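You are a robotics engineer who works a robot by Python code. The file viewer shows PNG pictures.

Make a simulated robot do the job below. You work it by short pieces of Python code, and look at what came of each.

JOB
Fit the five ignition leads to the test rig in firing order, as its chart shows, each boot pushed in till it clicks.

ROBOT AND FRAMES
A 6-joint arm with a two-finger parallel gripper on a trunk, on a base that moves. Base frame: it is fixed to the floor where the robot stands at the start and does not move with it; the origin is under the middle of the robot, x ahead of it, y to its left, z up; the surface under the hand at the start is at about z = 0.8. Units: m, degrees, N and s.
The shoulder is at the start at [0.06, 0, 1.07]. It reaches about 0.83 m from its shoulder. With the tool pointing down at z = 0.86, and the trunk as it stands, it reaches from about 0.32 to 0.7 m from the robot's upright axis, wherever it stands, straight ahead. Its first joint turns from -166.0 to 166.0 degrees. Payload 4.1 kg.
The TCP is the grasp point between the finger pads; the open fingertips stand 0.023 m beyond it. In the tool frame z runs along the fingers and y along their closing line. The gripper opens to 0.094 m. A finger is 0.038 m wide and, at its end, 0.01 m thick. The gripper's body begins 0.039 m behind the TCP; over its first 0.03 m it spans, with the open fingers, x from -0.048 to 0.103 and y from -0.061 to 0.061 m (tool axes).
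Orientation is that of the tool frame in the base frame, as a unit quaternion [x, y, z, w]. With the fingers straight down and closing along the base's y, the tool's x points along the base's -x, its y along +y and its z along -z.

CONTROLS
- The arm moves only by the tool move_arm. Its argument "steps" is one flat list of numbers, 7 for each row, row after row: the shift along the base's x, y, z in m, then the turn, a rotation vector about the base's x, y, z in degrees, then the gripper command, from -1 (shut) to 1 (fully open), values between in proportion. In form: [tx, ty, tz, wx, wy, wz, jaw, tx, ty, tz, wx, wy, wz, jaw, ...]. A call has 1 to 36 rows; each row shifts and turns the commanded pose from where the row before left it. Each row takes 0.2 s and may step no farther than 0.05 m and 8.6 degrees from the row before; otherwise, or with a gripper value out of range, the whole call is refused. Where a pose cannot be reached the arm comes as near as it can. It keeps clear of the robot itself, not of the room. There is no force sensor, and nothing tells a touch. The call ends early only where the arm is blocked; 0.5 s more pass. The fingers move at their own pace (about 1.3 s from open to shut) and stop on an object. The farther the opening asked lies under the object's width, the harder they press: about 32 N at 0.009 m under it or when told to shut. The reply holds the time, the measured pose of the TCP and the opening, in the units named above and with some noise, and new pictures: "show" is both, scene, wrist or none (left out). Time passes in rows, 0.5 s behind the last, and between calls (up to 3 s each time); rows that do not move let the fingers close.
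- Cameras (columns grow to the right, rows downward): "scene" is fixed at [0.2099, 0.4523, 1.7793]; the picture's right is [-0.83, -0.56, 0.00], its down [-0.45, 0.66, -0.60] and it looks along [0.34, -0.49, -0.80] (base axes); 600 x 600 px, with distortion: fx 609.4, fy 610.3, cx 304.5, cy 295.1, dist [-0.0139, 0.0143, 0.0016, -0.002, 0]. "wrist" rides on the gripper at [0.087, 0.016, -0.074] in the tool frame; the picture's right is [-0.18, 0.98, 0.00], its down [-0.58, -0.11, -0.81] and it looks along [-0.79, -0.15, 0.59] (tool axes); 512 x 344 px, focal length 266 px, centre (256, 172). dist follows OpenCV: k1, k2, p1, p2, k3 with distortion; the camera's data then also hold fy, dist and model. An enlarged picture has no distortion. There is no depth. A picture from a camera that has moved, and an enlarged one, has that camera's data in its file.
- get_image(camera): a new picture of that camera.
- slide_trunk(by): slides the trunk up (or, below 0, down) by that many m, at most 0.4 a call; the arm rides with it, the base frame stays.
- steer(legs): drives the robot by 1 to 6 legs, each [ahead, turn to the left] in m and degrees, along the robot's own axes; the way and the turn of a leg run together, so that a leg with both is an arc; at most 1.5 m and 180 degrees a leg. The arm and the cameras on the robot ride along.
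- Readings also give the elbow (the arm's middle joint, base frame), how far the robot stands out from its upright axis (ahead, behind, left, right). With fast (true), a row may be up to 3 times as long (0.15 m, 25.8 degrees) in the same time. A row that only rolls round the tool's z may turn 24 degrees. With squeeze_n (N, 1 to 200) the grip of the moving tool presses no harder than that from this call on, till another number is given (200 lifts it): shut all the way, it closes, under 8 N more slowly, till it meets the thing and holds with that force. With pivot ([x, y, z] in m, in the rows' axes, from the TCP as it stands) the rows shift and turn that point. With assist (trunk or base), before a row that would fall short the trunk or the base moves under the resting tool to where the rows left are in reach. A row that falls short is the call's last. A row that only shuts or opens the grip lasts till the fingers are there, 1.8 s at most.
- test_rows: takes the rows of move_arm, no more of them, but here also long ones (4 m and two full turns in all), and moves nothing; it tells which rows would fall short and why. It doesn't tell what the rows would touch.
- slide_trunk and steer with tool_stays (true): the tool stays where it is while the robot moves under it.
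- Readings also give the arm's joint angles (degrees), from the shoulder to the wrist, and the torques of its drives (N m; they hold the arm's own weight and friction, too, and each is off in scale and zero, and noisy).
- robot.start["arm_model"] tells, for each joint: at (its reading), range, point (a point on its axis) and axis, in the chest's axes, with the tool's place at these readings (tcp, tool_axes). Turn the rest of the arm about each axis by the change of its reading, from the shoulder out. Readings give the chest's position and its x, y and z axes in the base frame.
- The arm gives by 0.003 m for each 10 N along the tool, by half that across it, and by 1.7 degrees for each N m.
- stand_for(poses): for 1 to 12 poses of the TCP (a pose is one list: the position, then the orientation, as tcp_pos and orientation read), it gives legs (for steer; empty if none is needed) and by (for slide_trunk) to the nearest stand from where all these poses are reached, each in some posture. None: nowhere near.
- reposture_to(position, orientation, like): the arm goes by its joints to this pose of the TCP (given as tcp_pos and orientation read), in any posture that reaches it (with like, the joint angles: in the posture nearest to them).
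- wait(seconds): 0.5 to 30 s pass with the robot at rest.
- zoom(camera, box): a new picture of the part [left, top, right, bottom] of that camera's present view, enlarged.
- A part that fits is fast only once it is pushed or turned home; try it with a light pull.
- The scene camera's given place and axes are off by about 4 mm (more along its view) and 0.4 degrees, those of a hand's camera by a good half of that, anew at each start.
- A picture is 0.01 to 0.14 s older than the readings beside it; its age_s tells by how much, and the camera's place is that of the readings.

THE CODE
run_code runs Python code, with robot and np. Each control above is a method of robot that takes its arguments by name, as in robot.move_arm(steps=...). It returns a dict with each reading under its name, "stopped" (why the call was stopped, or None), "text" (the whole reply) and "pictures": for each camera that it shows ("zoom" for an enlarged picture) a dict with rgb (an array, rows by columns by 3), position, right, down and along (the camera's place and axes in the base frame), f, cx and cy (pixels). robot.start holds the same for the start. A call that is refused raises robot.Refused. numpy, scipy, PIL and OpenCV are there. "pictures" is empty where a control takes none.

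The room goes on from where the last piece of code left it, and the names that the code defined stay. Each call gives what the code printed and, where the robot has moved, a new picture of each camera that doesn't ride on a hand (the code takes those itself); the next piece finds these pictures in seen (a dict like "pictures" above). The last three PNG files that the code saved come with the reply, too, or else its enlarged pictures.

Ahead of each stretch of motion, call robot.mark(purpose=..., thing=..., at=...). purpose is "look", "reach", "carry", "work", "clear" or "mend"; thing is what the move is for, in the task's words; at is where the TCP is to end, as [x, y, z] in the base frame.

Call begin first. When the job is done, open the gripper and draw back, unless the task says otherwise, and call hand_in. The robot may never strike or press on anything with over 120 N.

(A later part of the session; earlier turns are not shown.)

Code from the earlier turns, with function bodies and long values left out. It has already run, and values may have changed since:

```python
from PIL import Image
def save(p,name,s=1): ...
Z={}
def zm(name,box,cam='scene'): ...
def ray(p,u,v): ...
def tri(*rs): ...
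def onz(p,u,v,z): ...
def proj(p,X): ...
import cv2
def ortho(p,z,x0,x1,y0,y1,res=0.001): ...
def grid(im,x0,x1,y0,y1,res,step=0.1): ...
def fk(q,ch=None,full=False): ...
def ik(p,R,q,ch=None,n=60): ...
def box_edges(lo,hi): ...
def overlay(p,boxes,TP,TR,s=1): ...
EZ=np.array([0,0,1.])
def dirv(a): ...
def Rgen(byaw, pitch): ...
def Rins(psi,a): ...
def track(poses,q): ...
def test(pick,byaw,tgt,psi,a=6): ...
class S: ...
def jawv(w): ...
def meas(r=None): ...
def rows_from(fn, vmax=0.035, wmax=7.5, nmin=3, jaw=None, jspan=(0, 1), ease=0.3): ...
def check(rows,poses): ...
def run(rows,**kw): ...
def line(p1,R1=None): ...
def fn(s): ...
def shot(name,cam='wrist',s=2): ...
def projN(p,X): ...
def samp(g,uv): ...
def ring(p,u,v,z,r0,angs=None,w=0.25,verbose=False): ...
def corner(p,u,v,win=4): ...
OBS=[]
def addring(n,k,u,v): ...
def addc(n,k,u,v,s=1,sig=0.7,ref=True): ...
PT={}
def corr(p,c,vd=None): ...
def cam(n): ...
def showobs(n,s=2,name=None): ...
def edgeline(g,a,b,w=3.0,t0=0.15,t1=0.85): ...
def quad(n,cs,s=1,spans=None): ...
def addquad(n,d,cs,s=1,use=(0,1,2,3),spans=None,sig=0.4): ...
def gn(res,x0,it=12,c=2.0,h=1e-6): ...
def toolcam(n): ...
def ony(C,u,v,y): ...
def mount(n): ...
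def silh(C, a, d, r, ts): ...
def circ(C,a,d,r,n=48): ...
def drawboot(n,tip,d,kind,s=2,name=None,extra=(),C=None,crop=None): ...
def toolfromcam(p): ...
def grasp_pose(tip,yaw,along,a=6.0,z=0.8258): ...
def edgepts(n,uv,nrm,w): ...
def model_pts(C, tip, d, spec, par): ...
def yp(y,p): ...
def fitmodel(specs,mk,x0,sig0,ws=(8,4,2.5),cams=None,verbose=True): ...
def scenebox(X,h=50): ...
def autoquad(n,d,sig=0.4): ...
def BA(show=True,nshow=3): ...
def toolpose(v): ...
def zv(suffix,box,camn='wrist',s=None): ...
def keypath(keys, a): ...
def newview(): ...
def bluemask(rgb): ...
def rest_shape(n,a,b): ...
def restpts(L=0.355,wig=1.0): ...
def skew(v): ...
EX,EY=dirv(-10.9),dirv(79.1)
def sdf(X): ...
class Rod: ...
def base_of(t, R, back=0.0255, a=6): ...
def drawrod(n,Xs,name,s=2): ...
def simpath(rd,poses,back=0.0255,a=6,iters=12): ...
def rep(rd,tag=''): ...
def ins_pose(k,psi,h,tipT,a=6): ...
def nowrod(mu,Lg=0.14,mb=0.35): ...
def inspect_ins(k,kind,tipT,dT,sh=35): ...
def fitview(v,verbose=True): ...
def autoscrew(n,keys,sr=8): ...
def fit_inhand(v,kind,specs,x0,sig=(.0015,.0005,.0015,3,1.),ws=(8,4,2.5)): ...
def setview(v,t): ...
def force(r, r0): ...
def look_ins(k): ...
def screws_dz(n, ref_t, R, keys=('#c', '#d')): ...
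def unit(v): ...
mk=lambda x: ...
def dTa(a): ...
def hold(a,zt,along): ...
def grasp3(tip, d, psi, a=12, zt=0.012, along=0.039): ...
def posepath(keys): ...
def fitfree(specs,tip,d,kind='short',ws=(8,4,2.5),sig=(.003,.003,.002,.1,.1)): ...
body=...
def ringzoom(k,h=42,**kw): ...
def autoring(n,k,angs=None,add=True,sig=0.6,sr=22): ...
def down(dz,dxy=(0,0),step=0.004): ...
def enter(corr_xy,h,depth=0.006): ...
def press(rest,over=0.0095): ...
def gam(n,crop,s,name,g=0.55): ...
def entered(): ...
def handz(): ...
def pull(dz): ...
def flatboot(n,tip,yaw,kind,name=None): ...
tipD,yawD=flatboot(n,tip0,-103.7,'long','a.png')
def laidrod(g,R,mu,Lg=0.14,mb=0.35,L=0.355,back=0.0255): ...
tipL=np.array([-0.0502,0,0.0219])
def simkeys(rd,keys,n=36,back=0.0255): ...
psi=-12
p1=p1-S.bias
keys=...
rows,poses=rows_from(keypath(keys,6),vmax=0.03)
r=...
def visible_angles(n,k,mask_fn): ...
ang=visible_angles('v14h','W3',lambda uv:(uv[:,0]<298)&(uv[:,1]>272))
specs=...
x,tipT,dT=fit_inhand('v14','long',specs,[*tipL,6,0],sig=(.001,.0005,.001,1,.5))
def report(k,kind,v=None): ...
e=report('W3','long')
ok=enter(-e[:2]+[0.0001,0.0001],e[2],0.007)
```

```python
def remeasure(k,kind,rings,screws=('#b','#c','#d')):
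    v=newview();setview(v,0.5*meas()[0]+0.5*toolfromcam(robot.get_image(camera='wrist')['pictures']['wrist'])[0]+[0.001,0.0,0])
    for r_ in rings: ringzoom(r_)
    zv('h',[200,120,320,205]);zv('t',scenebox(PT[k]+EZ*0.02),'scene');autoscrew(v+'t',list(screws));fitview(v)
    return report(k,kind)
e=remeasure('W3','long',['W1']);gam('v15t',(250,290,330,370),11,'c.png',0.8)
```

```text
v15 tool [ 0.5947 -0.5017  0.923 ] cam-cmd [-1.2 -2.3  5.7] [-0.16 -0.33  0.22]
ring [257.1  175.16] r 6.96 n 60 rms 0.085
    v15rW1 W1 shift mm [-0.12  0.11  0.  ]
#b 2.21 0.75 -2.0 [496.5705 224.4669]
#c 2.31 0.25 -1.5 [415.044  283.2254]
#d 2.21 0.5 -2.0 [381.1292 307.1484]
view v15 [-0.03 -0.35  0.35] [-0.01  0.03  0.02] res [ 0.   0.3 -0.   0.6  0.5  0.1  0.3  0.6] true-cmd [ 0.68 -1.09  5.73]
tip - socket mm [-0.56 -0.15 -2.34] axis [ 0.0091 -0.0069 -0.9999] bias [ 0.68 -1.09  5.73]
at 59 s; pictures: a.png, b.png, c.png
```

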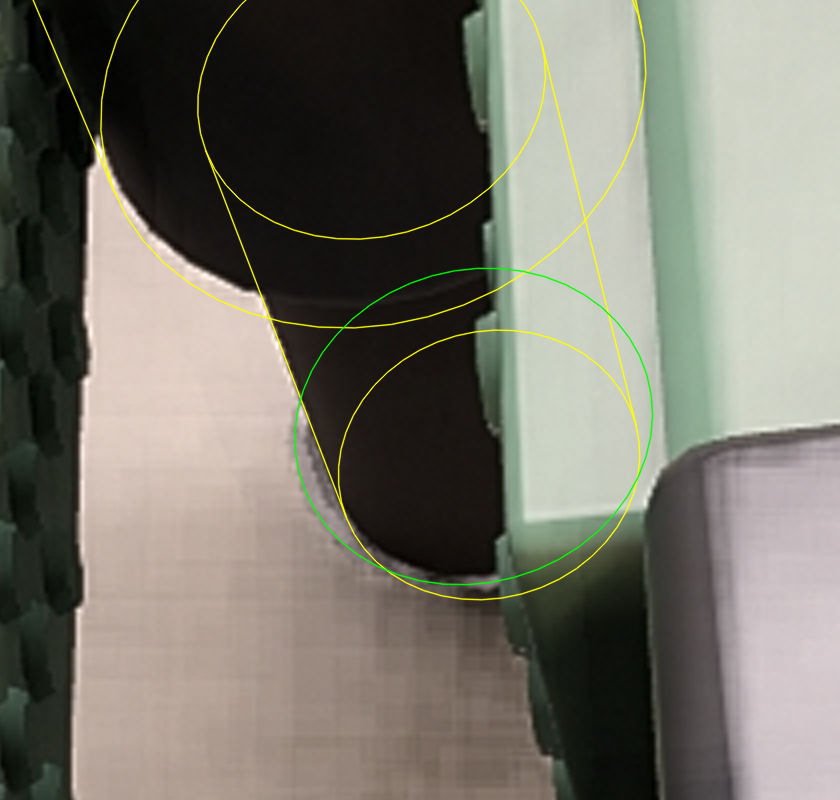

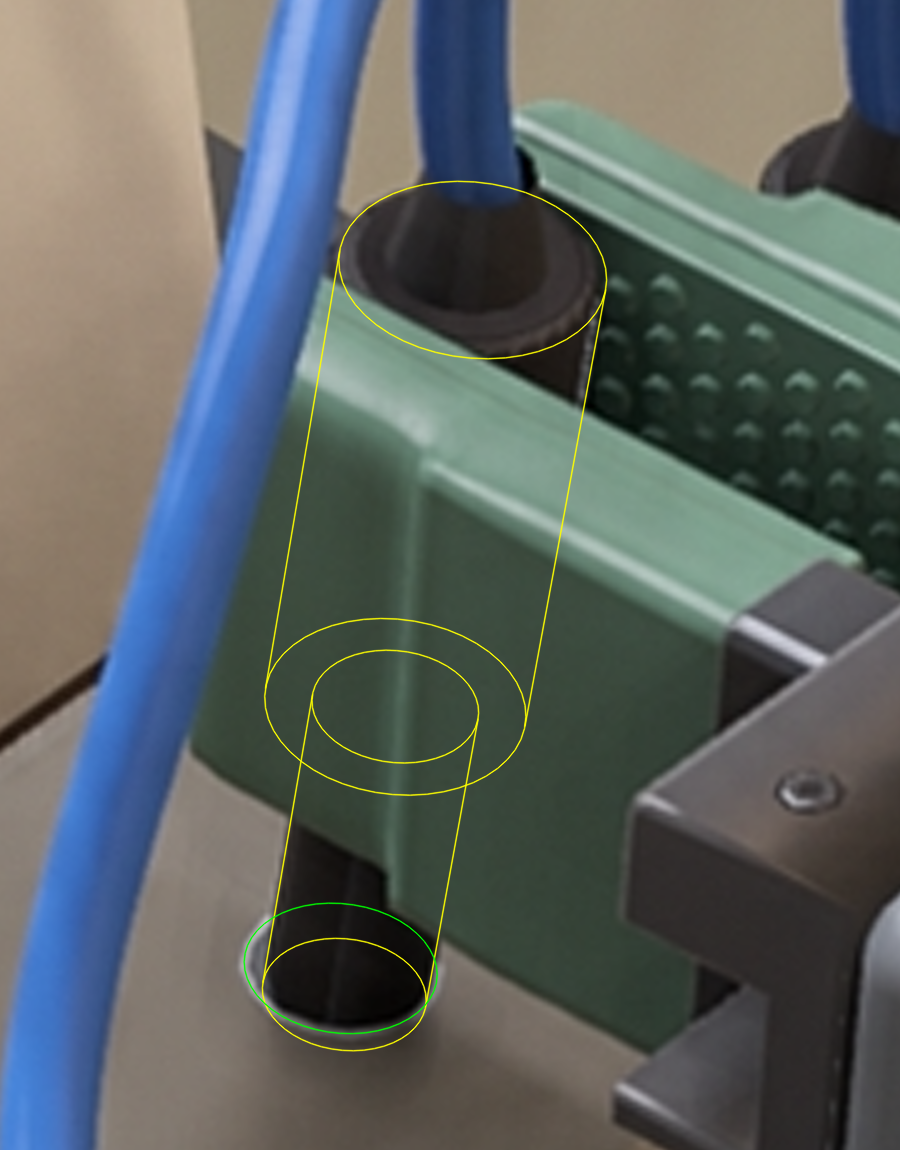

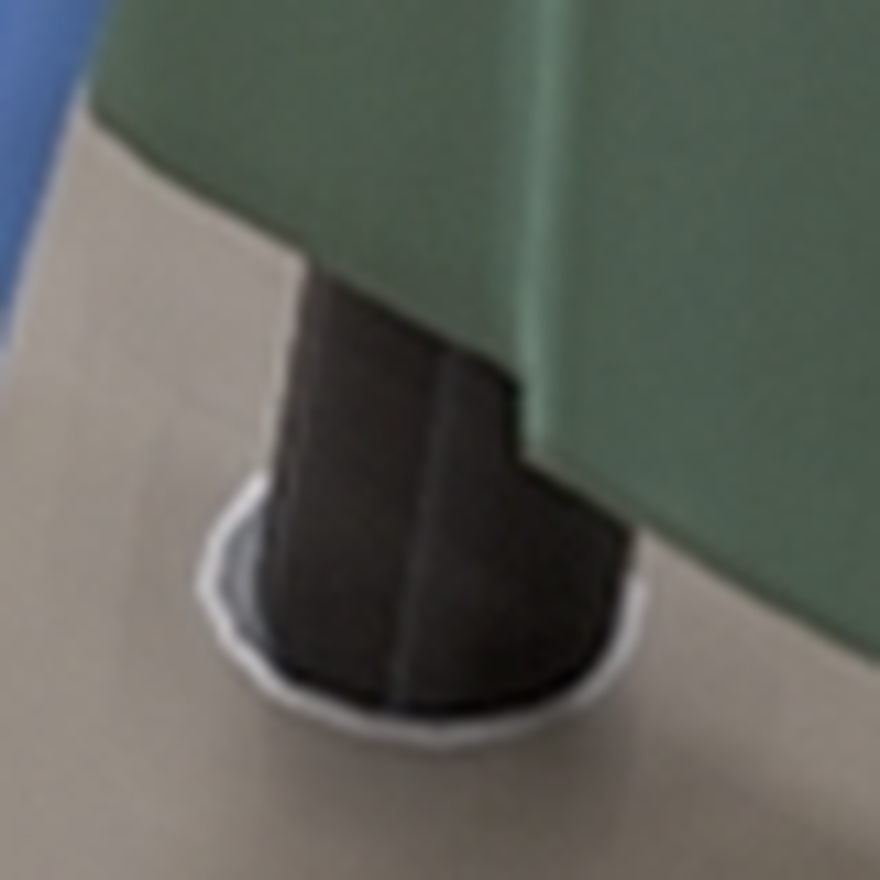

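```python
r=run([[0.0003,0.0001,0.004,0,0,0,-1],[0.0005,0.0003,0,0,0,0,-1],[0,0,-0.003,0,0,0,-1],[0,0,-0.003,0,0,0,-1]])
ok=entered()
if ok: press(0.028-0.009,0.010);print(handz())
look_ins('W3')
```

```text
t 59.8 tcp [ 0.5958 -0.501   0.9186] err mm [ 0.8 -0.4  1.3] rot [-0.14 -0.04  0.14] w 0.0165 q [52.0, 73.0, 0.0, 57.1, 122.6, 49.6, 40.2] chest [-0.0006, -0.0005, 1.0708]
entered? F [ 2.3 -1.2 -1.2] lag mm 0.1
t 61.7 tcp [ 0.5941 -0.5012  0.8979] err mm [-1.2 -0.6  9.6] rot [-0.45 -0.74  0.24] w 0.0165 q [52.0, 76.8, 0.0, 54.0, 123.6, 50.6, 39.0] chest [-0.0009, 0.002, 1.0705]
pressed F [  5.4  -3.3 -19.1] lag mm 8.4 over 10.0
0.8998941366968923
at 62 s; pictures: scene, c.png, b.png
```

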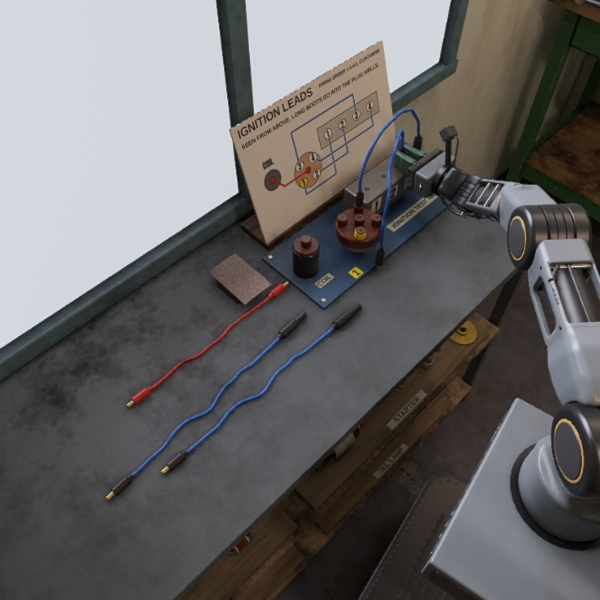

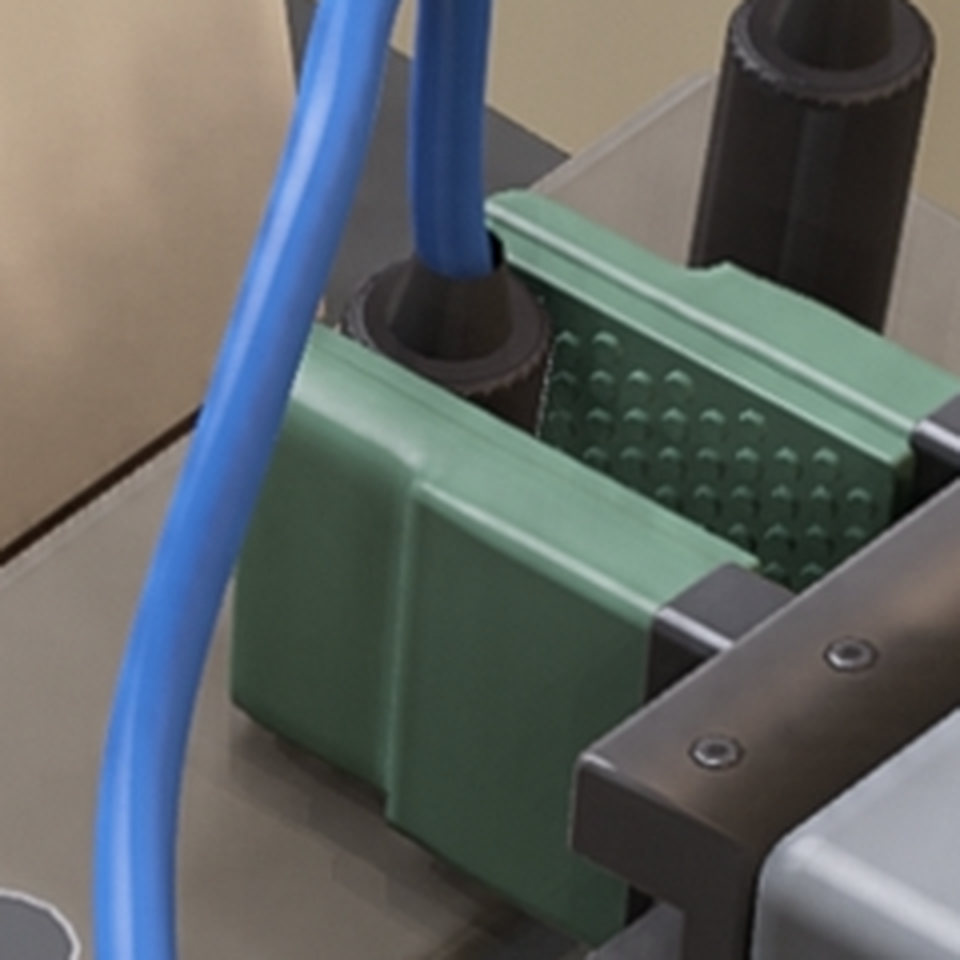

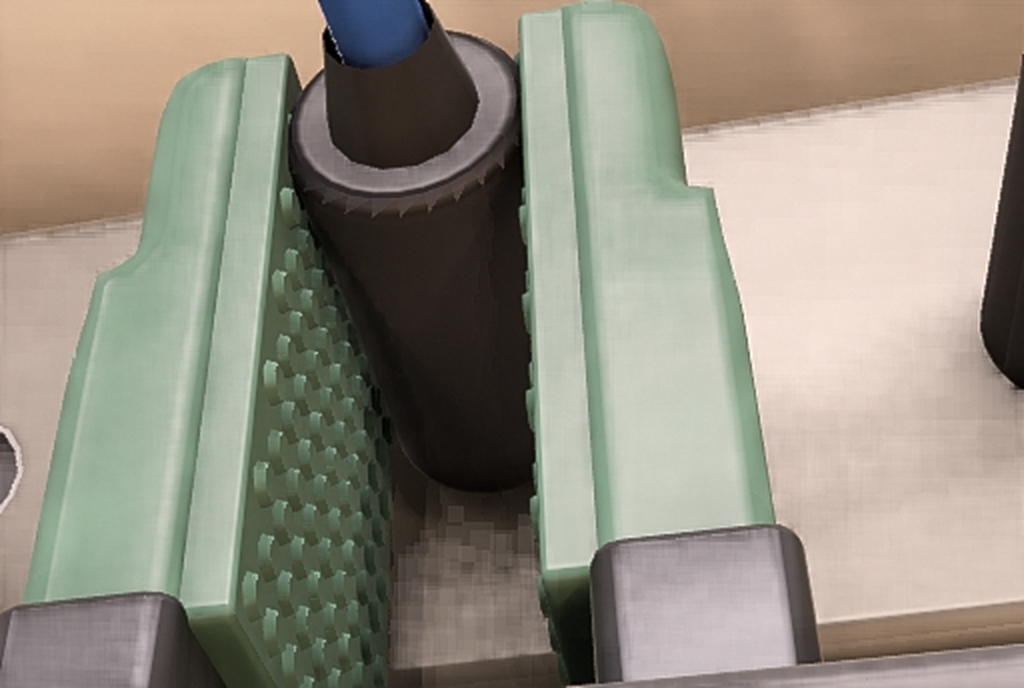

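```python
robot.mark(purpose='work',thing='light pull on the boot in plug well 3',at=[float(x) for x in S.p+EZ*0.014])
pull(0.0142);print(handz())
n=zv('f',[335,195,435,295],'scene',2);nf=n
```

```text
t 62.5 tcp [ 0.5964 -0.501   0.8986] err mm [ 1.4 -0.4 -3.9] rot [-0.04  0.2   0.05] w 0.0165 q [52.0, 75.6, 0.0, 55.4, 123.0, 49.9, 39.4] chest [0.0008, -0.0002, 1.0699]
pull F [-5.2  5.9 11.9]
0.9002254954195991
at 63 s; pictures: scene, v15f.png
```

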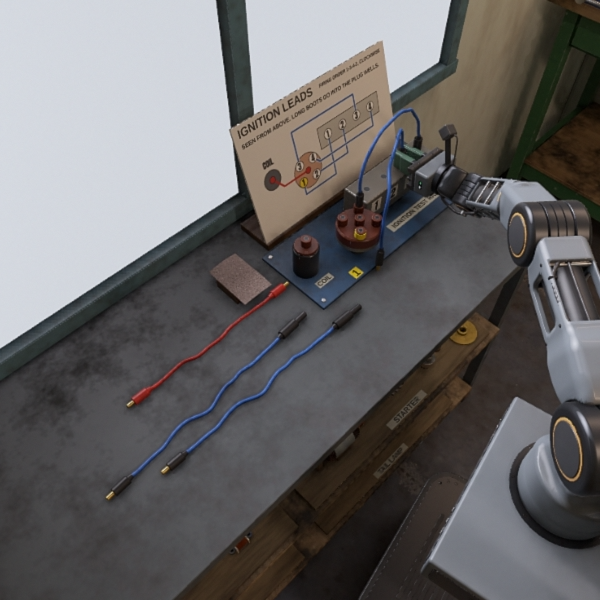

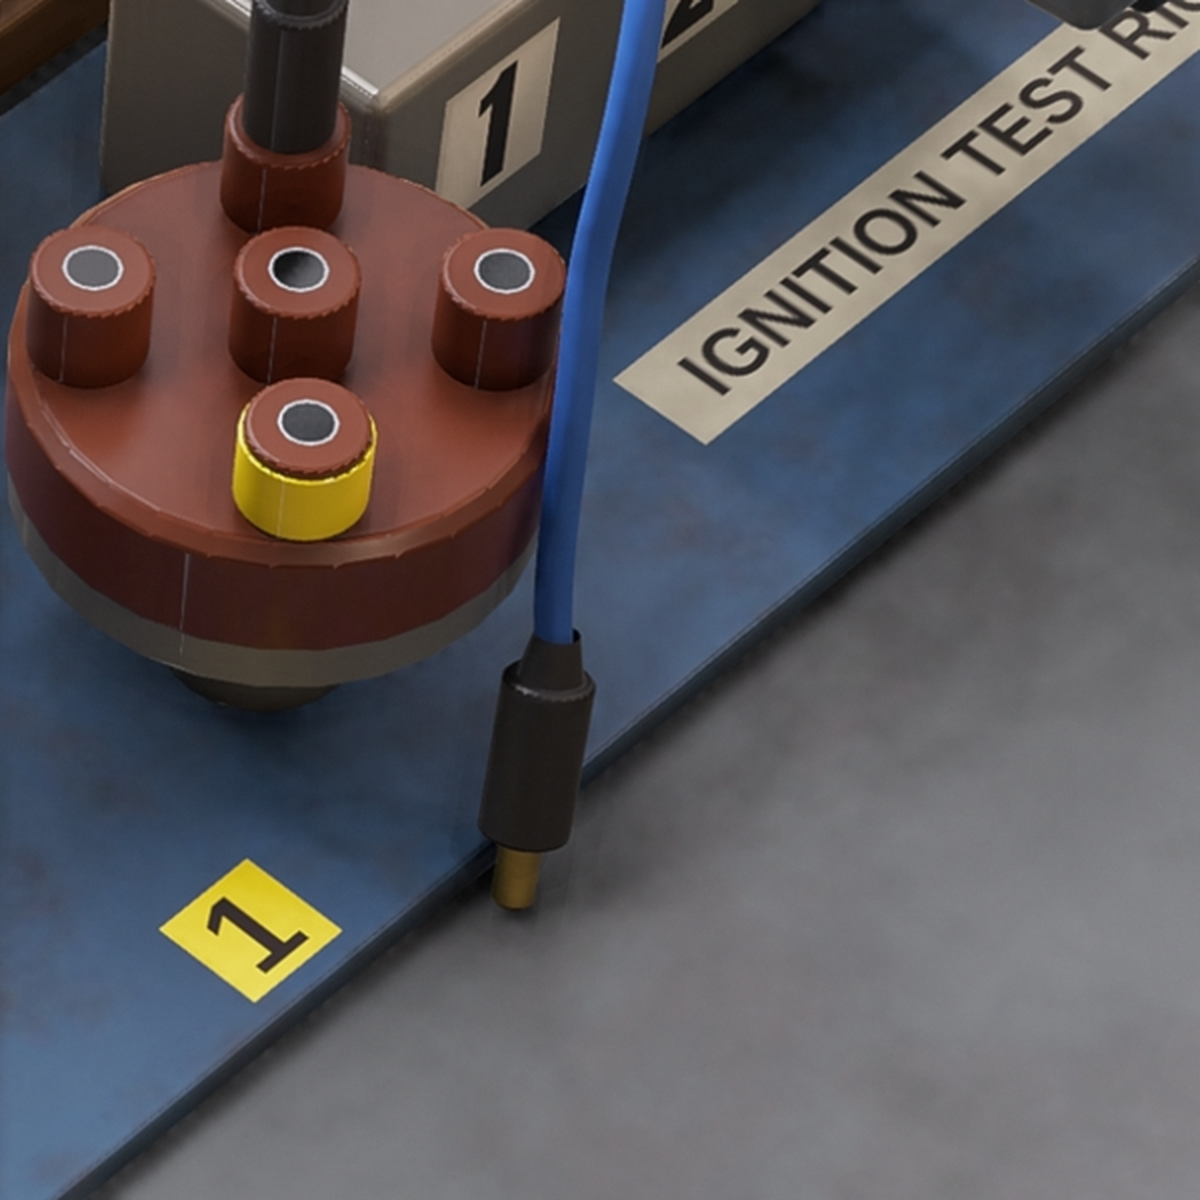

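```python
def standing(n,tipuv,coneuv,zt=0.8022,s=2):
    C=cam(n);tip=onz(C,tipuv[0]/s,tipuv[1]/s,zt);o,d=ray(C,coneuv[0]/s,coneuv[1]/s)
    b=(o-tip)@d;disc=b*b-((o-tip)@(o-tip)-0.0505**2);out=[]
    for sg in (-1,1):
        c=o+d*(-b+sg*np.sqrt(max(disc,0)));dd=unit(tip-c);print(tip,c,dd,'az',np.degrees(np.arctan2(dd[1],dd[0])).round(),'dip',np.degrees(np.arcsin(-dd[2])).round(),disc>0);out.append(dd)
    return tip,out[0]
print('ref');standing('v8f',(671,913),(597,673))
tipS,dS=standing(nf,(514,899),(555,636))
def handpts(w=0.032):
    P_=[]
    def boxp(lo,hi,st=0.004):
        ax=[np.linspace(l,h,max(2,int((h-l)/st)+1)) for l,h in zip(lo,hi)];G=np.stack(np.meshgrid(*ax,indexing='ij'),-1).reshape(-1,3)
        m=((G==np.array(lo))|(np.abs(G-np.array(hi))<1e-12)).any(1);return G[m]
    parts={}
    parts['fingers']=np.vstack([boxp((-.019,w/2,0.003),(.019,w/2+.010,.023),.003),boxp((-.019,-w/2-.010,0.003),(.019,-w/2,.023),.003),boxp((-.019,w/2,-.039),(.019,w/2+.015,.003)),boxp((-.019,-w/2-.015,-.039),(.019,-w/2,.003))])
    parts['body']=np.vstack([boxp((-.026,-.05,-.088),(.026,.05,-.039),.006),boxp((-.048,-.018,-.08),(-.026,.018,-.045),.006)])
    parts['cam']=boxp((.071,0,-.09),(.103,.032,-.058),.008)
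    parts['wrist']=boxp((-.04,-.05,-.22),(.04,.05,-.088),.012)
    return parts
NAMES=['bench','plate','block','cap','coil','chart','TC','T3','T4','T1','T2','COt']
def clearance(p,R,w=0.032,boots=()):
    out={}
    for k,X in handpts(w).items():
        W=p+X@R.T;D=sdf(W);names=list(NAMES)
        for b in boots:
            r_,h=(0.0094,0.048) if b[0]=='W' else (0.008,0.038);q=W-PT[b];q=np.c_[np.hypot(q[:,0],q[:,1])-r_,np.abs(q[:,2]-h/2+0.004)-h/2+0.004]
            D=np.vstack([D,np.linalg.norm(np.maximum(q,0),axis=1)+np.minimum(q.max(1),0)]);names.append('boot'+b)
        m=D.min(1);out[k]=(names[m.argmin()],round(float(m.min())*1000,1))
    return out
for ps in (-25,-11,0,10):
    g,Rg=grasp3(tipS,dS,ps);print(ps,g,Rg[:,2],clearance(g,Rg),ik(g,Rg,[40,50,0,100,130,30,20])[0].round())
# check the cap's and plate's real size against my model
C=cam(nf);im=cv2.resize(Z[nf]['rgb'],None,fx=2,fy=2)
for r_,z_ in [(0.047,0.884),(0.047,0.845)]: cv2.polylines(im,[(circ(C,np.r_[PT['TC'][:2],z_],EZ,r_)*2).astype(np.int32)],False,(255,255,0),1,cv2.LINE_AA)
cv2.polylines(im,[(projN(C,np.array([np.r_[(PT['TC']-EX*0.065+EY*v_)[:2],0.809] for v_ in (-0.2,0.15)]))*2).astype(np.int32)],False,(0,255,0),1,cv2.LINE_AA);Image.fromarray(im).save('a.png')
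```

```text
ref
[ 0.5086 -0.3662  0.8022] [ 0.5322 -0.3699  0.8467] [-0.4665  0.0727 -0.8815] az 171.0 dip 62.0 True
[ 0.5086 -0.3662  0.8022] [ 0.5443 -0.4007  0.8119] [-0.7059  0.6819 -0.1917] az 136.0 dip 11.0 True
[ 0.525  -0.2764  0.8022] [ 0.5331 -0.2946  0.8486] [-0.1589  0.3592 -0.9197] az 114.0 dip 67.0 True
[ 0.525  -0.2764  0.8022] [ 0.5445 -0.321   0.8158] [-0.3858  0.8826 -0.2687] az 114.0 dip 16.0 True
-25 [ 0.5211 -0.2875  0.8437] [ 0.8469 -0.2493 -0.4697] {'fingers': ('cap', -9.7), 'body': ('bench', 19.6), 'cam': ('T2', 64.2), 'wrist': ('bench', 37.9)} [ 38.  51.   0. 113. 153.  47.  26.]
-11 [ 0.5202 -0.29    0.8428] [ 0.9165 -0.0359 -0.3984] {'fingers': ('cap', -5.5), 'body': ('bench', 13.8), 'cam': ('T2', 64.7), 'wrist': ('bench', 27.2)} [ 44.  54.   0. 108. 131.  54.  35.]
0 [ 0.52   -0.292   0.8421] [ 0.9327  0.1312 -0.336 ] {'fingers': ('cap', -2.1), 'body': ('bench', 9.0), 'cam': ('T2', 64.6), 'wrist': ('bench', 18.7)} [ 47.  58.   0. 103. 117.  60.  41.]
10 [ 0.5202 -0.2938  0.8414] [ 0.9199  0.2785 -0.2762] {'fingers': ('cap', -1.6), 'body': ('bench', 4.6), 'cam': ('T2', 63.9), 'wrist': ('bench', 11.3)} [ 49.  61.   0.  96. 106.  66.  46.]
at 63 s; pictures: a.png
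```

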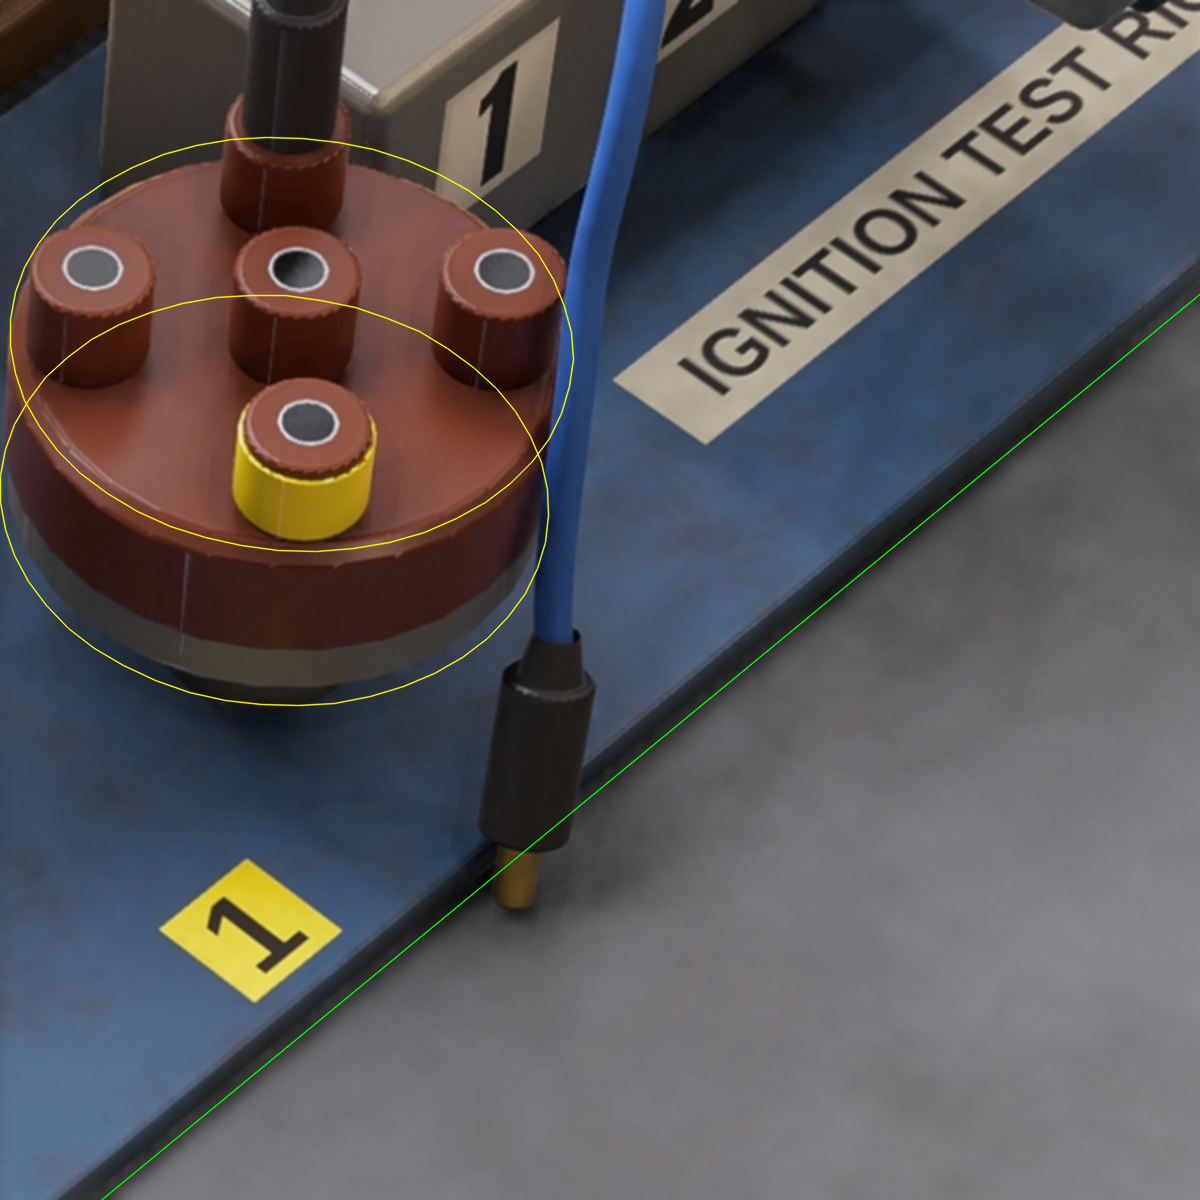

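```python
def sdf(X):
    u=(X-PT['TC'])@EX;v=(X-PT['TC'])@EY;z=X[:,2]
    def box(c,h):
        q=np.abs(np.c_[u,v,z]-c)-h;return np.linalg.norm(np.maximum(q,0),axis=1)+np.minimum(q.max(1),0)
    def cyl(cu,cv,r,z0,z1):
        q=np.c_[np.hypot(u-cu,v-cv)-r,np.abs(z-(z0+z1)/2)-(z1-z0)/2];return np.linalg.norm(np.maximum(q,0),axis=1)+np.minimum(q.max(1),0)
    D=[z-0.8,box([0.025,-0.08,0.79],[0.085,0.24,0.019]),box([0.06,-0.1725,0.83],[0.03,0.1125,0.046]),cyl(0,0,0.046,0.848,0.882),cyl(0.035,0.115,0.026,0.8,0.884),(0.125+(z-0.82)*0.25)-u]
    D+=[cyl(a,b,0.0105,0.88,0.901) for a,b in [(0,0),(.024,.024),(.024,-.024),(-.024,.024),(-.024,-.024),(.035,.115)]]
    return np.array(D)
for a,zt,al in [(12,0.016,0.038),(10,0.016,0.038),(12,0.015,0.037)]:
  for ps in (-11,-5,0,5):
    g,Rg=grasp3(tipS,dS,ps,a,zt,al);print(a,zt,al,ps,clearance(g,Rg,0.028),clearance(g,Rg,0.014)['fingers'])
  p1,R1=ins_pose('T3',-11,-0.014,hold(a,zt,al),a);print('  at T3',clearance(p1,R1,0.026,['T4']),ik(p1,R1,[38,50,0,100,145,50,18])[0].round())
```

```text
12 0.016 0.038 -11 {'fingers': ('cap', -1.0), 'body': ('bench', 14.4), 'cam': ('T2', 68.1), 'wrist': ('bench', 27.8)} ('cap', -1.2)
12 0.016 0.038 -5 {'fingers': ('cap', 0.5), 'body': ('bench', 11.7), 'cam': ('T2', 68.0), 'wrist': ('bench', 23.1)} ('cap', -0.4)
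12 0.016 0.038 0 {'fingers': ('plate', 0.6), 'body': ('bench', 9.4), 'cam': ('T2', 67.9), 'wrist': ('bench', 19.1)} ('cap', -0.3)
12 0.016 0.038 5 {'fingers': ('plate', 0.4), 'body': ('bench', 7.1), 'cam': ('T2', 67.7), 'wrist': ('bench', 15.3)} ('cap', -0.9)
  at T3 {'fingers': ('T3', 4.7), 'body': ('cap', 8.6), 'cam': ('bootT4', 94.4), 'wrist': ('cap', 47.4)} [ 33.  49.   0. 104. 153.  53.  12.]
10 0.016 0.038 -11 {'fingers': ('cap', -0.5), 'body': ('bench', 12.0), 'cam': ('T2', 70.6), 'wrist': ('bench', 24.2)} ('cap', -0.7)
10 0.016 0.038 -5 {'fingers': ('plate', 0.8), 'body': ('bench', 9.3), 'cam': ('T2', 70.6), 'wrist': ('bench', 19.4)} ('cap', 0.1)
10 0.016 0.038 0 {'fingers': ('plate', 0.6), 'body': ('bench', 7.0), 'cam': ('T2', 70.4), 'wrist': ('bench', 15.5)} ('cap', 0.3)
10 0.016 0.038 5 {'fingers': ('plate', 0.4), 'body': ('bench', 4.7), 'cam': ('T2', 70.2), 'wrist': ('bench', 11.7)} ('cap', -0.4)
  at T3 {'fingers': ('T3', 4.9), 'body': ('cap', 6.2), 'cam': ('bootT4', 94.3), 'wrist': ('cap', 44.9)} [ 33.  50.   0. 104. 153.  56.  12.]
12 0.015 0.037 -11 {'fingers': ('cap', -1.6), 'body': ('bench', 13.1), 'cam': ('T2', 66.9), 'wrist': ('bench', 26.5)} ('cap', -1.8)
12 0.015 0.037 -5 {'fingers': ('plate', -0.5), 'body': ('bench', 10.4), 'cam': ('T2', 66.9), 'wrist': ('bench', 21.8)} ('cap', -1.1)
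12 0.015 0.037 0 {'fingers': ('plate', -0.7), 'body': ('bench', 8.1), 'cam': ('T2', 66.7), 'wrist': ('bench', 17.9)} ('cap', -0.4)
12 0.015 0.037 5 {'fingers': ('plate', -0.8), 'body': ('bench', 5.9), 'cam': ('T2', 66.5), 'wrist': ('bench', 14.0)} ('cap', 0.2)
  at T3 {'fingers': ('T3', 4.0), 'body': ('cap', 7.4), 'cam': ('bootT4', 92.9), 'wrist': ('cap', 45.9)} [ 33.  49.   0. 104. 153.  53.  12.]
at 63 s; pictures: none, as the robot has not moved
```

```python
S.bias=np.array([0.0008,-0.0008,0.0012])
dG=unit(dS*0.65+unit(dS*[1,0,1])*0.35)
mid_=tipS-dS*0.03;g,Rg=grasp3(mid_+dG*0.03,dG,-2,11,0.016,0.0385);print(clearance(g,Rg,0.03))
pre=g-Rg[:,2]*0.055
robot.mark(purpose='clear',thing='long boot in plug well 3',at=[float(x) for x in S.p-S.R[:,2]*0.06])
r=run([[0,0,-0.003,0,0,0,jawv(0.034)],[0,0,0,0,0,0,jawv(0.034)]])
k1=S.p-S.R[:,2]*0.06
rows,poses=rows_from(posepath([(k1,S.R),([0.465,-0.42,0.89],Rins(-8,14)),(pre,Rg)]),vmax=0.03,jaw=jawv(0.036));Q=check(rows,poses)
robot.mark(purpose='reach',thing='short boot of the lead from well 3',at=[float(x) for x in g])
r=run(rows);v=newview();save(Z[v],'a.png',2);zv('t',[345,200,445,300],'scene',2)
```

```text
{'fingers': ('cap', 1.2), 'body': ('bench', 11.4), 'cam': ('T2', 69.5), 'wrist': ('bench', 26.1)}
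t 63.4 tcp [ 0.5961 -0.5001  0.9006] err mm [1.1 0.5 1.1] rot [ 0.09 -0.22  0.21] w 0.0345 q [52.0, 75.5, 0.0, 55.4, 123.3, 50.1, 39.5] chest [-0.0016, 0.0004, 1.0705]
rows 13 end q [ 52.  50.   0. 115. 119.  62.  28.] margins [104.  43.  32.  39.  53. 133.] maxstep 8.0 ikerr 0.0
t 66.6 tcp [ 0.4645 -0.2916  0.8639] err mm [-0.2  1.3  1.2] rot [-0.01 -0.23 -0.14] w 0.0365 q [51.6, 50.2, 0.0, 115.0, 119.8, 61.8, 28.1] chest [-0.0016, 0.0003, 1.0704]
v16 tool [ 0.4646 -0.2929  0.8641] cam-cmd [-1.6 -0.7  1.9] [-0.06 -0.12 -0.12]
at 67 s; pictures: scene, a.png, v16t.png
```

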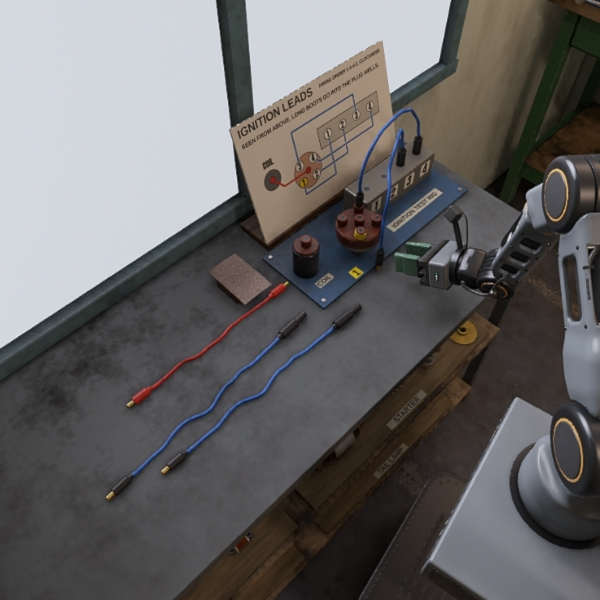

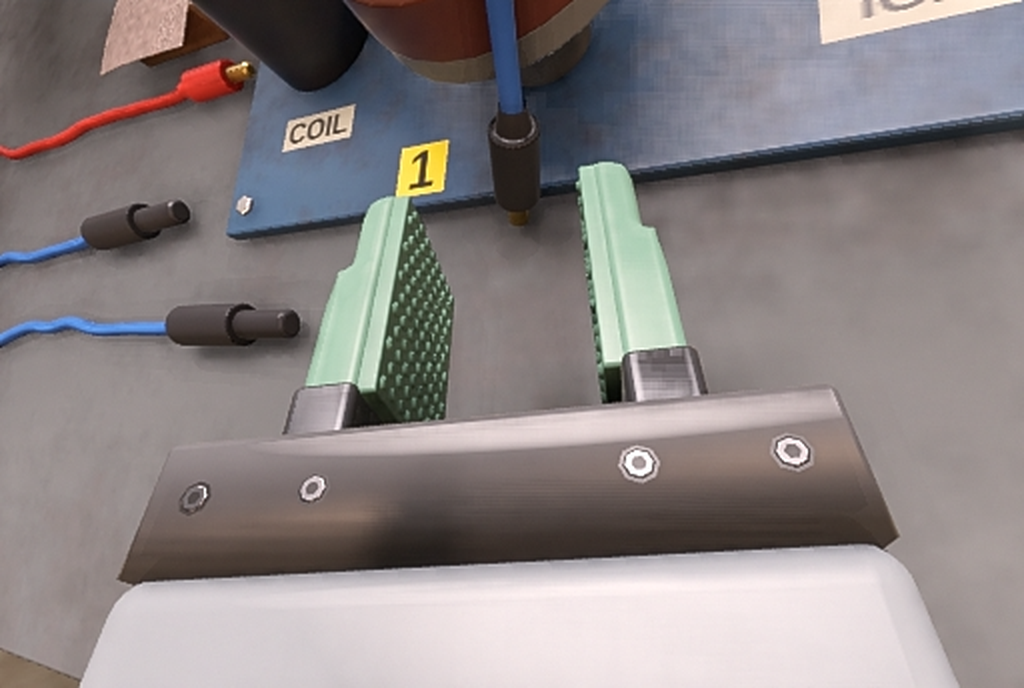

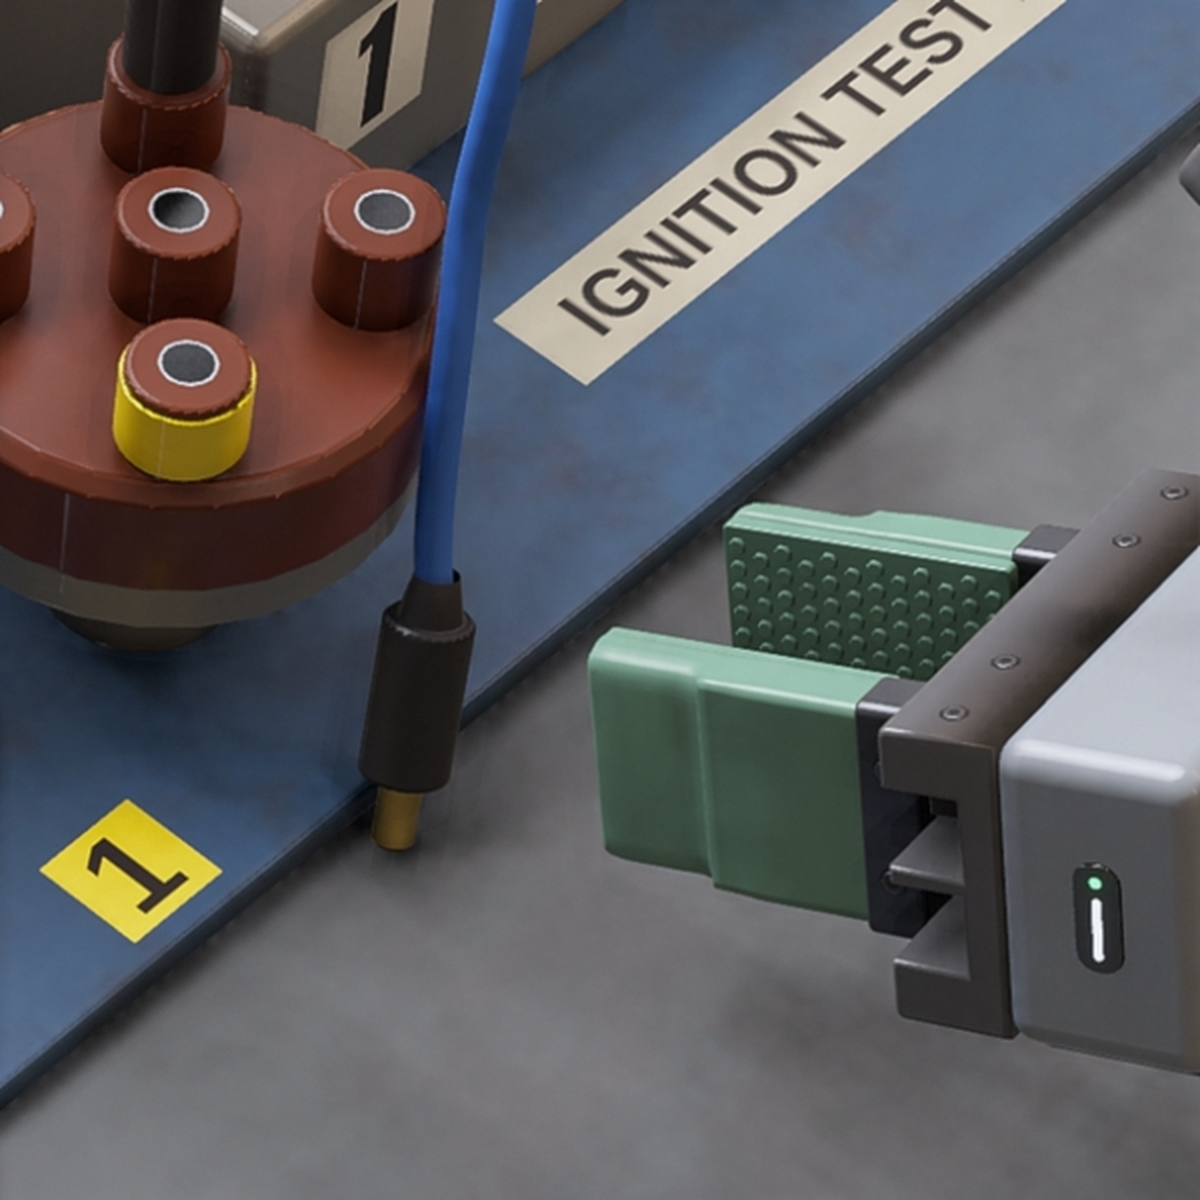

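```python
def autocorner(n,k,sig=0.7):
    uv=projN(cam(n),PT[k]);g_=cv2.cvtColor(Z[n]['rgb'],cv2.COLOR_RGB2GRAY)
    c=cv2.cornerSubPix(g_,np.array([[uv-.5]],np.float32),(12,12),(-1,-1),(3,50,0.01))[0,0]+.5;print(k,uv,c);OBS.append((n,k,c,sig))
zv('h',[200,30,320,125]);zv('l',[370,0,460,60]);autocorner('v16l','LR_0');autoscrew('v16t',['#a','#b','#c','#d']);fitview('v16')
tipS,dS=fitfree({'v16h':body+[('rim',0,0,-70,70,0.0007)],'v16t':body+[('rim',0,0,-70,70,0.0007)]},tipS,dS)
drawboot('v16h',tipS,dS,'short',2,'a.png')
zv('red',[20,0,150,80],s=2);zv('reds',[205,240,305,340],'scene',2)
for fr in (0,0.3,0.5):
  dG=unit(dS*(1-fr)+unit(dS*[1,0,1])*fr);mid_=tipS-dS*0.03
  for ps in (-4,2):
    g,Rg=grasp3(mid_+dG*0.03,dG,ps,11,0.0155,0.0385);print(fr,ps,clearance(g,Rg,0.028),clearance(g,Rg,0.014)['fingers'])
```

```text
LR_0 [231.5793 118.6057] [232.2664 125.1903]
#a 1.58 -0.75 -1.0 [586.9945 247.2034]
#b 1.67 -3.5 -2.0 [560.157  270.4542]
#c 1.71 -2.5 -2.5 [500.7356 330.7539]
#d 1.81 -0.25 -3.25 [477.0941 355.8757]
view v16 [ 0.67 -0.11  0.3 ] [0.03 0.02 0.  ] res [-0.1  0.2 -0.8 -0.8  1.9  0.2  0.9  0.6 -1.4  1.3] true-cmd [ 0.51 -0.15  1.7 ]
fit [ 0.5253 -0.2762  0.8012  0.013  -0.0053] med|res| 1.3 sd [0.0001 0.0001 0.0001 0.0038 0.003 ]
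tip [ 0.5253 -0.2762  0.8012] dir [-0.1451  0.3615 -0.921 ] az 111.9 dip 67.1
0 -4 {'fingers': ('plate', 0.1), 'body': ('bench', 8.4), 'cam': ('T2', 69.8), 'wrist': ('bench', 18.3)} ('cap', -0.2)
0 2 {'fingers': ('plate', -0.1), 'body': ('bench', 5.7), 'cam': ('T2', 69.6), 'wrist': ('bench', 13.7)} ('cap', -0.4)
0.3 -4 {'fingers': ('cap', 1.5), 'body': ('bench', 9.7), 'cam': ('T2', 70.1), 'wrist': ('bench', 23.7)} ('cap', 0.1)
0.3 2 {'fingers': ('cap', -0.1), 'body': ('bench', 7.6), 'cam': ('T2', 69.2), 'wrist': ('bench', 20.0)} ('cap', -0.7)
0.5 -4 {'fingers': ('cap', 1.2), 'body': ('bench', 10.6), 'cam': ('T2', 70.7), 'wrist': ('bench', 27.2)} ('cap', -0.0)
0.5 2 {'fingers': ('cap', -0.4), 'body': ('bench', 9.0), 'cam': ('T2', 69.0), 'wrist': ('bench', 24.3)} ('cap', -0.8)
at 67 s; pictures: a.png, v16red.png, v16reds.png
```

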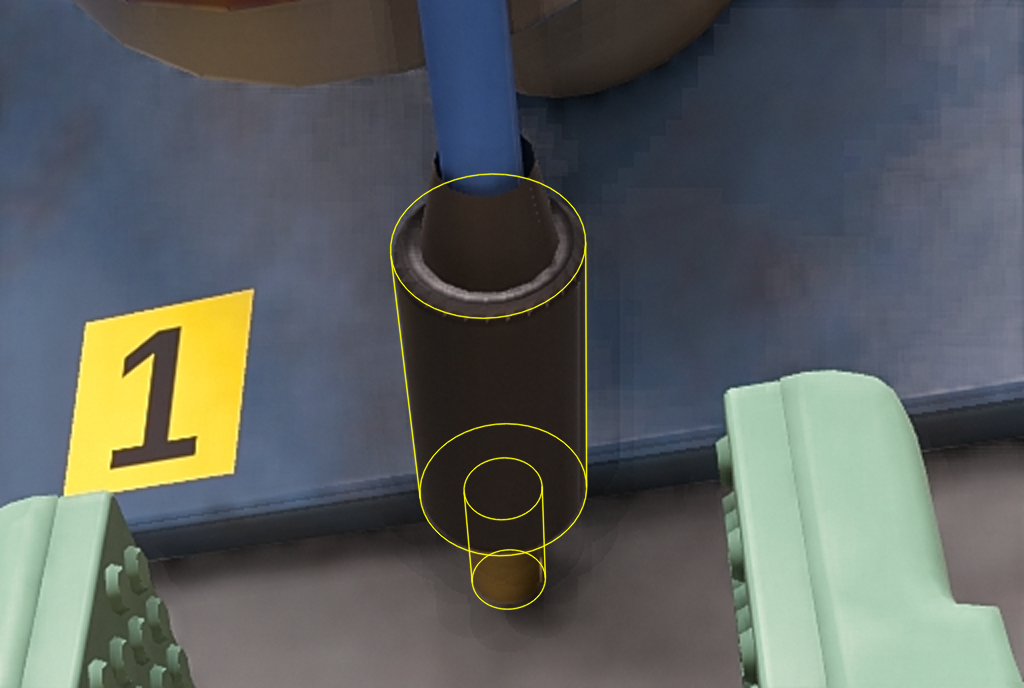

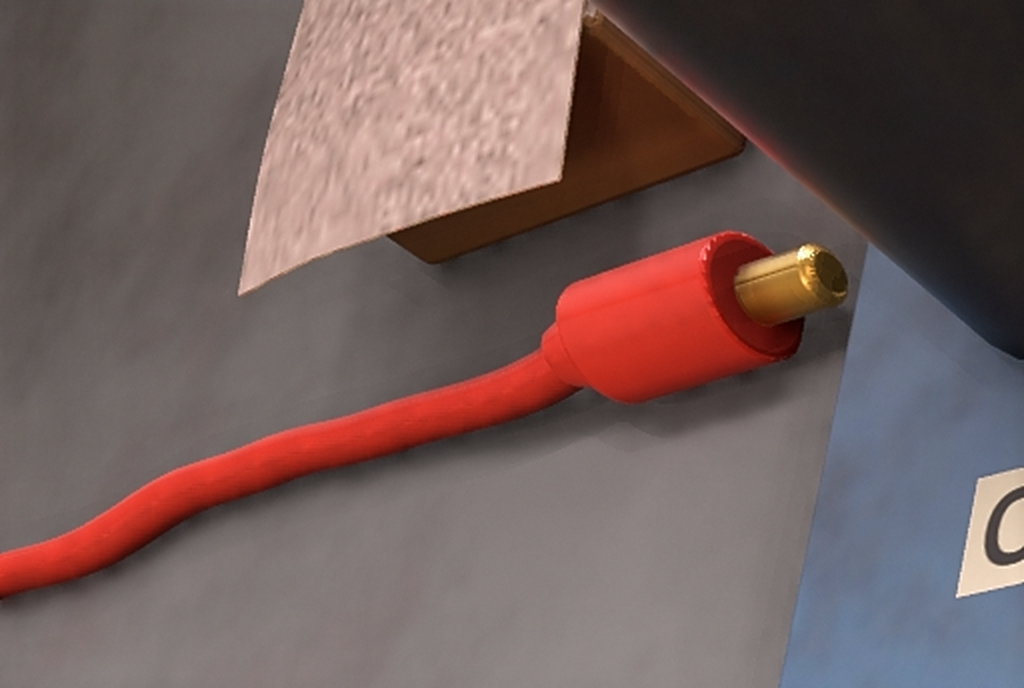

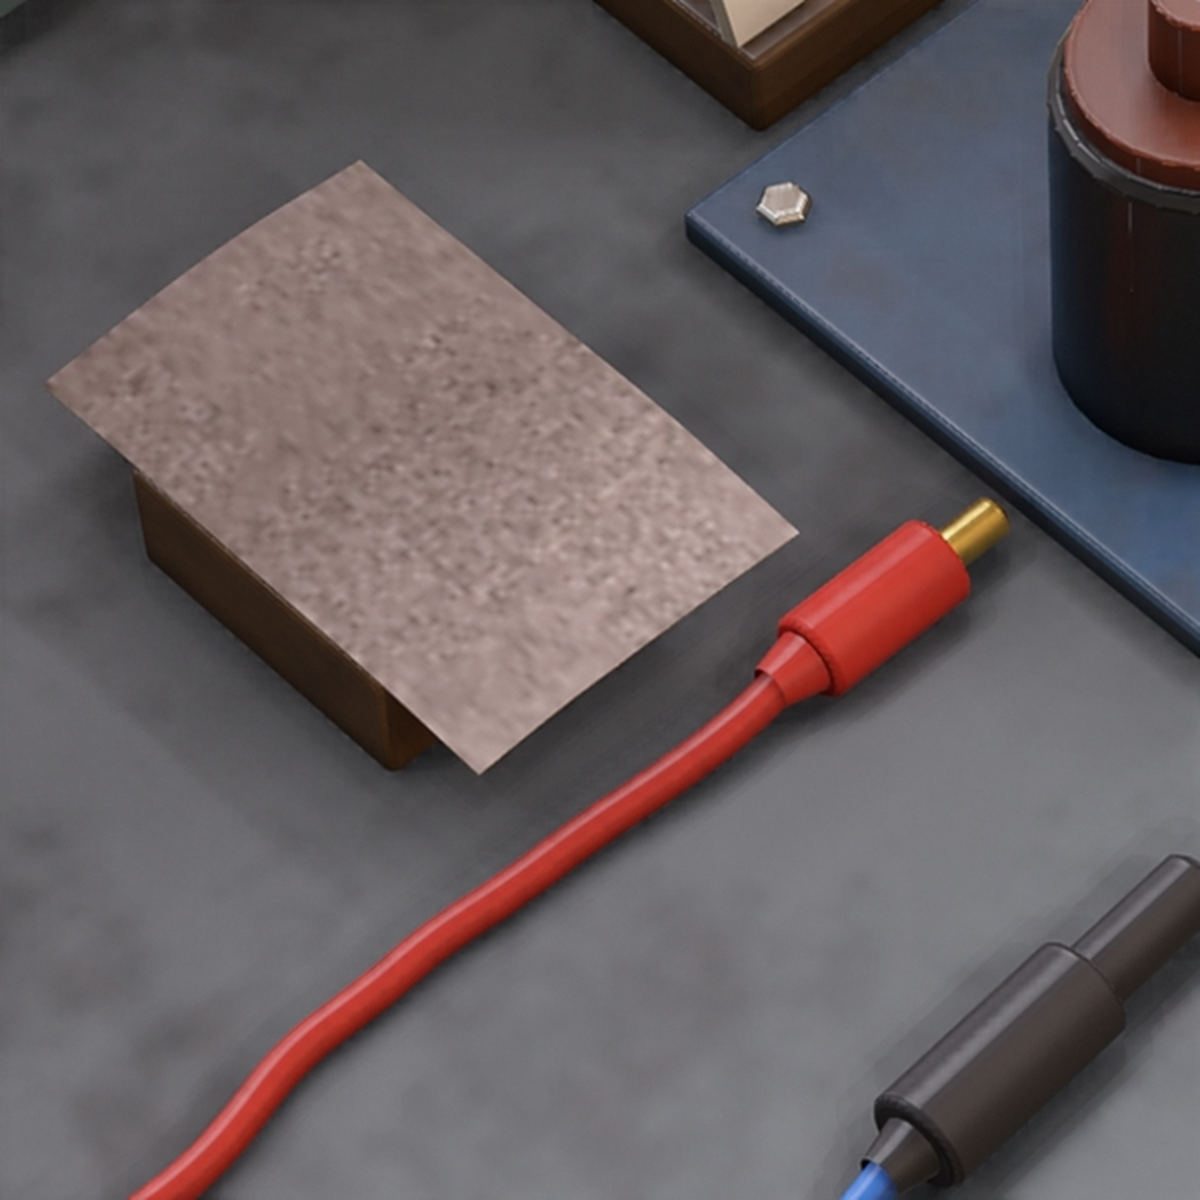

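```python
S.bias=np.array([0.0006,-0.0004,0.0014]);fr=0.3
dG=unit(dS*(1-fr)+unit(dS*[1,0,1])*fr);mid_=tipS-dS*0.03
aS=11;g,Rg=grasp3(mid_+dG*0.03,dG,-4,aS,0.016,0.0385);print(clearance(g,Rg,0.028));g=g-S.bias
rows,poses=rows_from(line(g,Rg),vmax=0.016,jaw=jawv(0.028));check(rows,poses)
robot.mark(purpose='reach',thing='short boot of the lead from well 3',at=[float(x) for x in g])
r=run(np.vstack([rows,[0,0,0,0,0,0,-1]]));v=newview()
tipT=hold(aS,0.016,0.0385);dT=dTa(aS);t,R=toolpose(v)
n=zv('h',[195,85,335,195]);drawboot(n,t+R@tipT,R@dT,'short',2,'a.png');n=zv('t',[335,200,435,300],'scene');drawboot(n,t+R@tipT,R@dT,'short',3,'b.png',crop=(150,200,450,450))
```

```text
{'fingers': ('cap', 2.0), 'body': ('bench', 9.9), 'cam': ('T2', 70.6), 'wrist': ('bench', 23.8)}
rows 5 end q [ 46.  56.   0. 107. 127.  59.  30.] margins [113.  62.  33.  37.  53. 142.] maxstep 2.0 ikerr 0.0
t 68.7 tcp [ 0.5159 -0.2873  0.8414] err mm [0.6 1.8 0.3] rot [ 0.11 -0.16  0.32] w 0.0137 q [45.3, 56.1, 0.0, 107.0, 126.9, 59.3, 29.7] chest [-0.0017, 0.0004, 1.0705]
v17 tool [ 0.5155 -0.289   0.8421] cam-cmd [-1.2 -1.3  1.3] [ 0.14 -0.09  0.26]
at 69 s; pictures: scene, a.png, b.png
```

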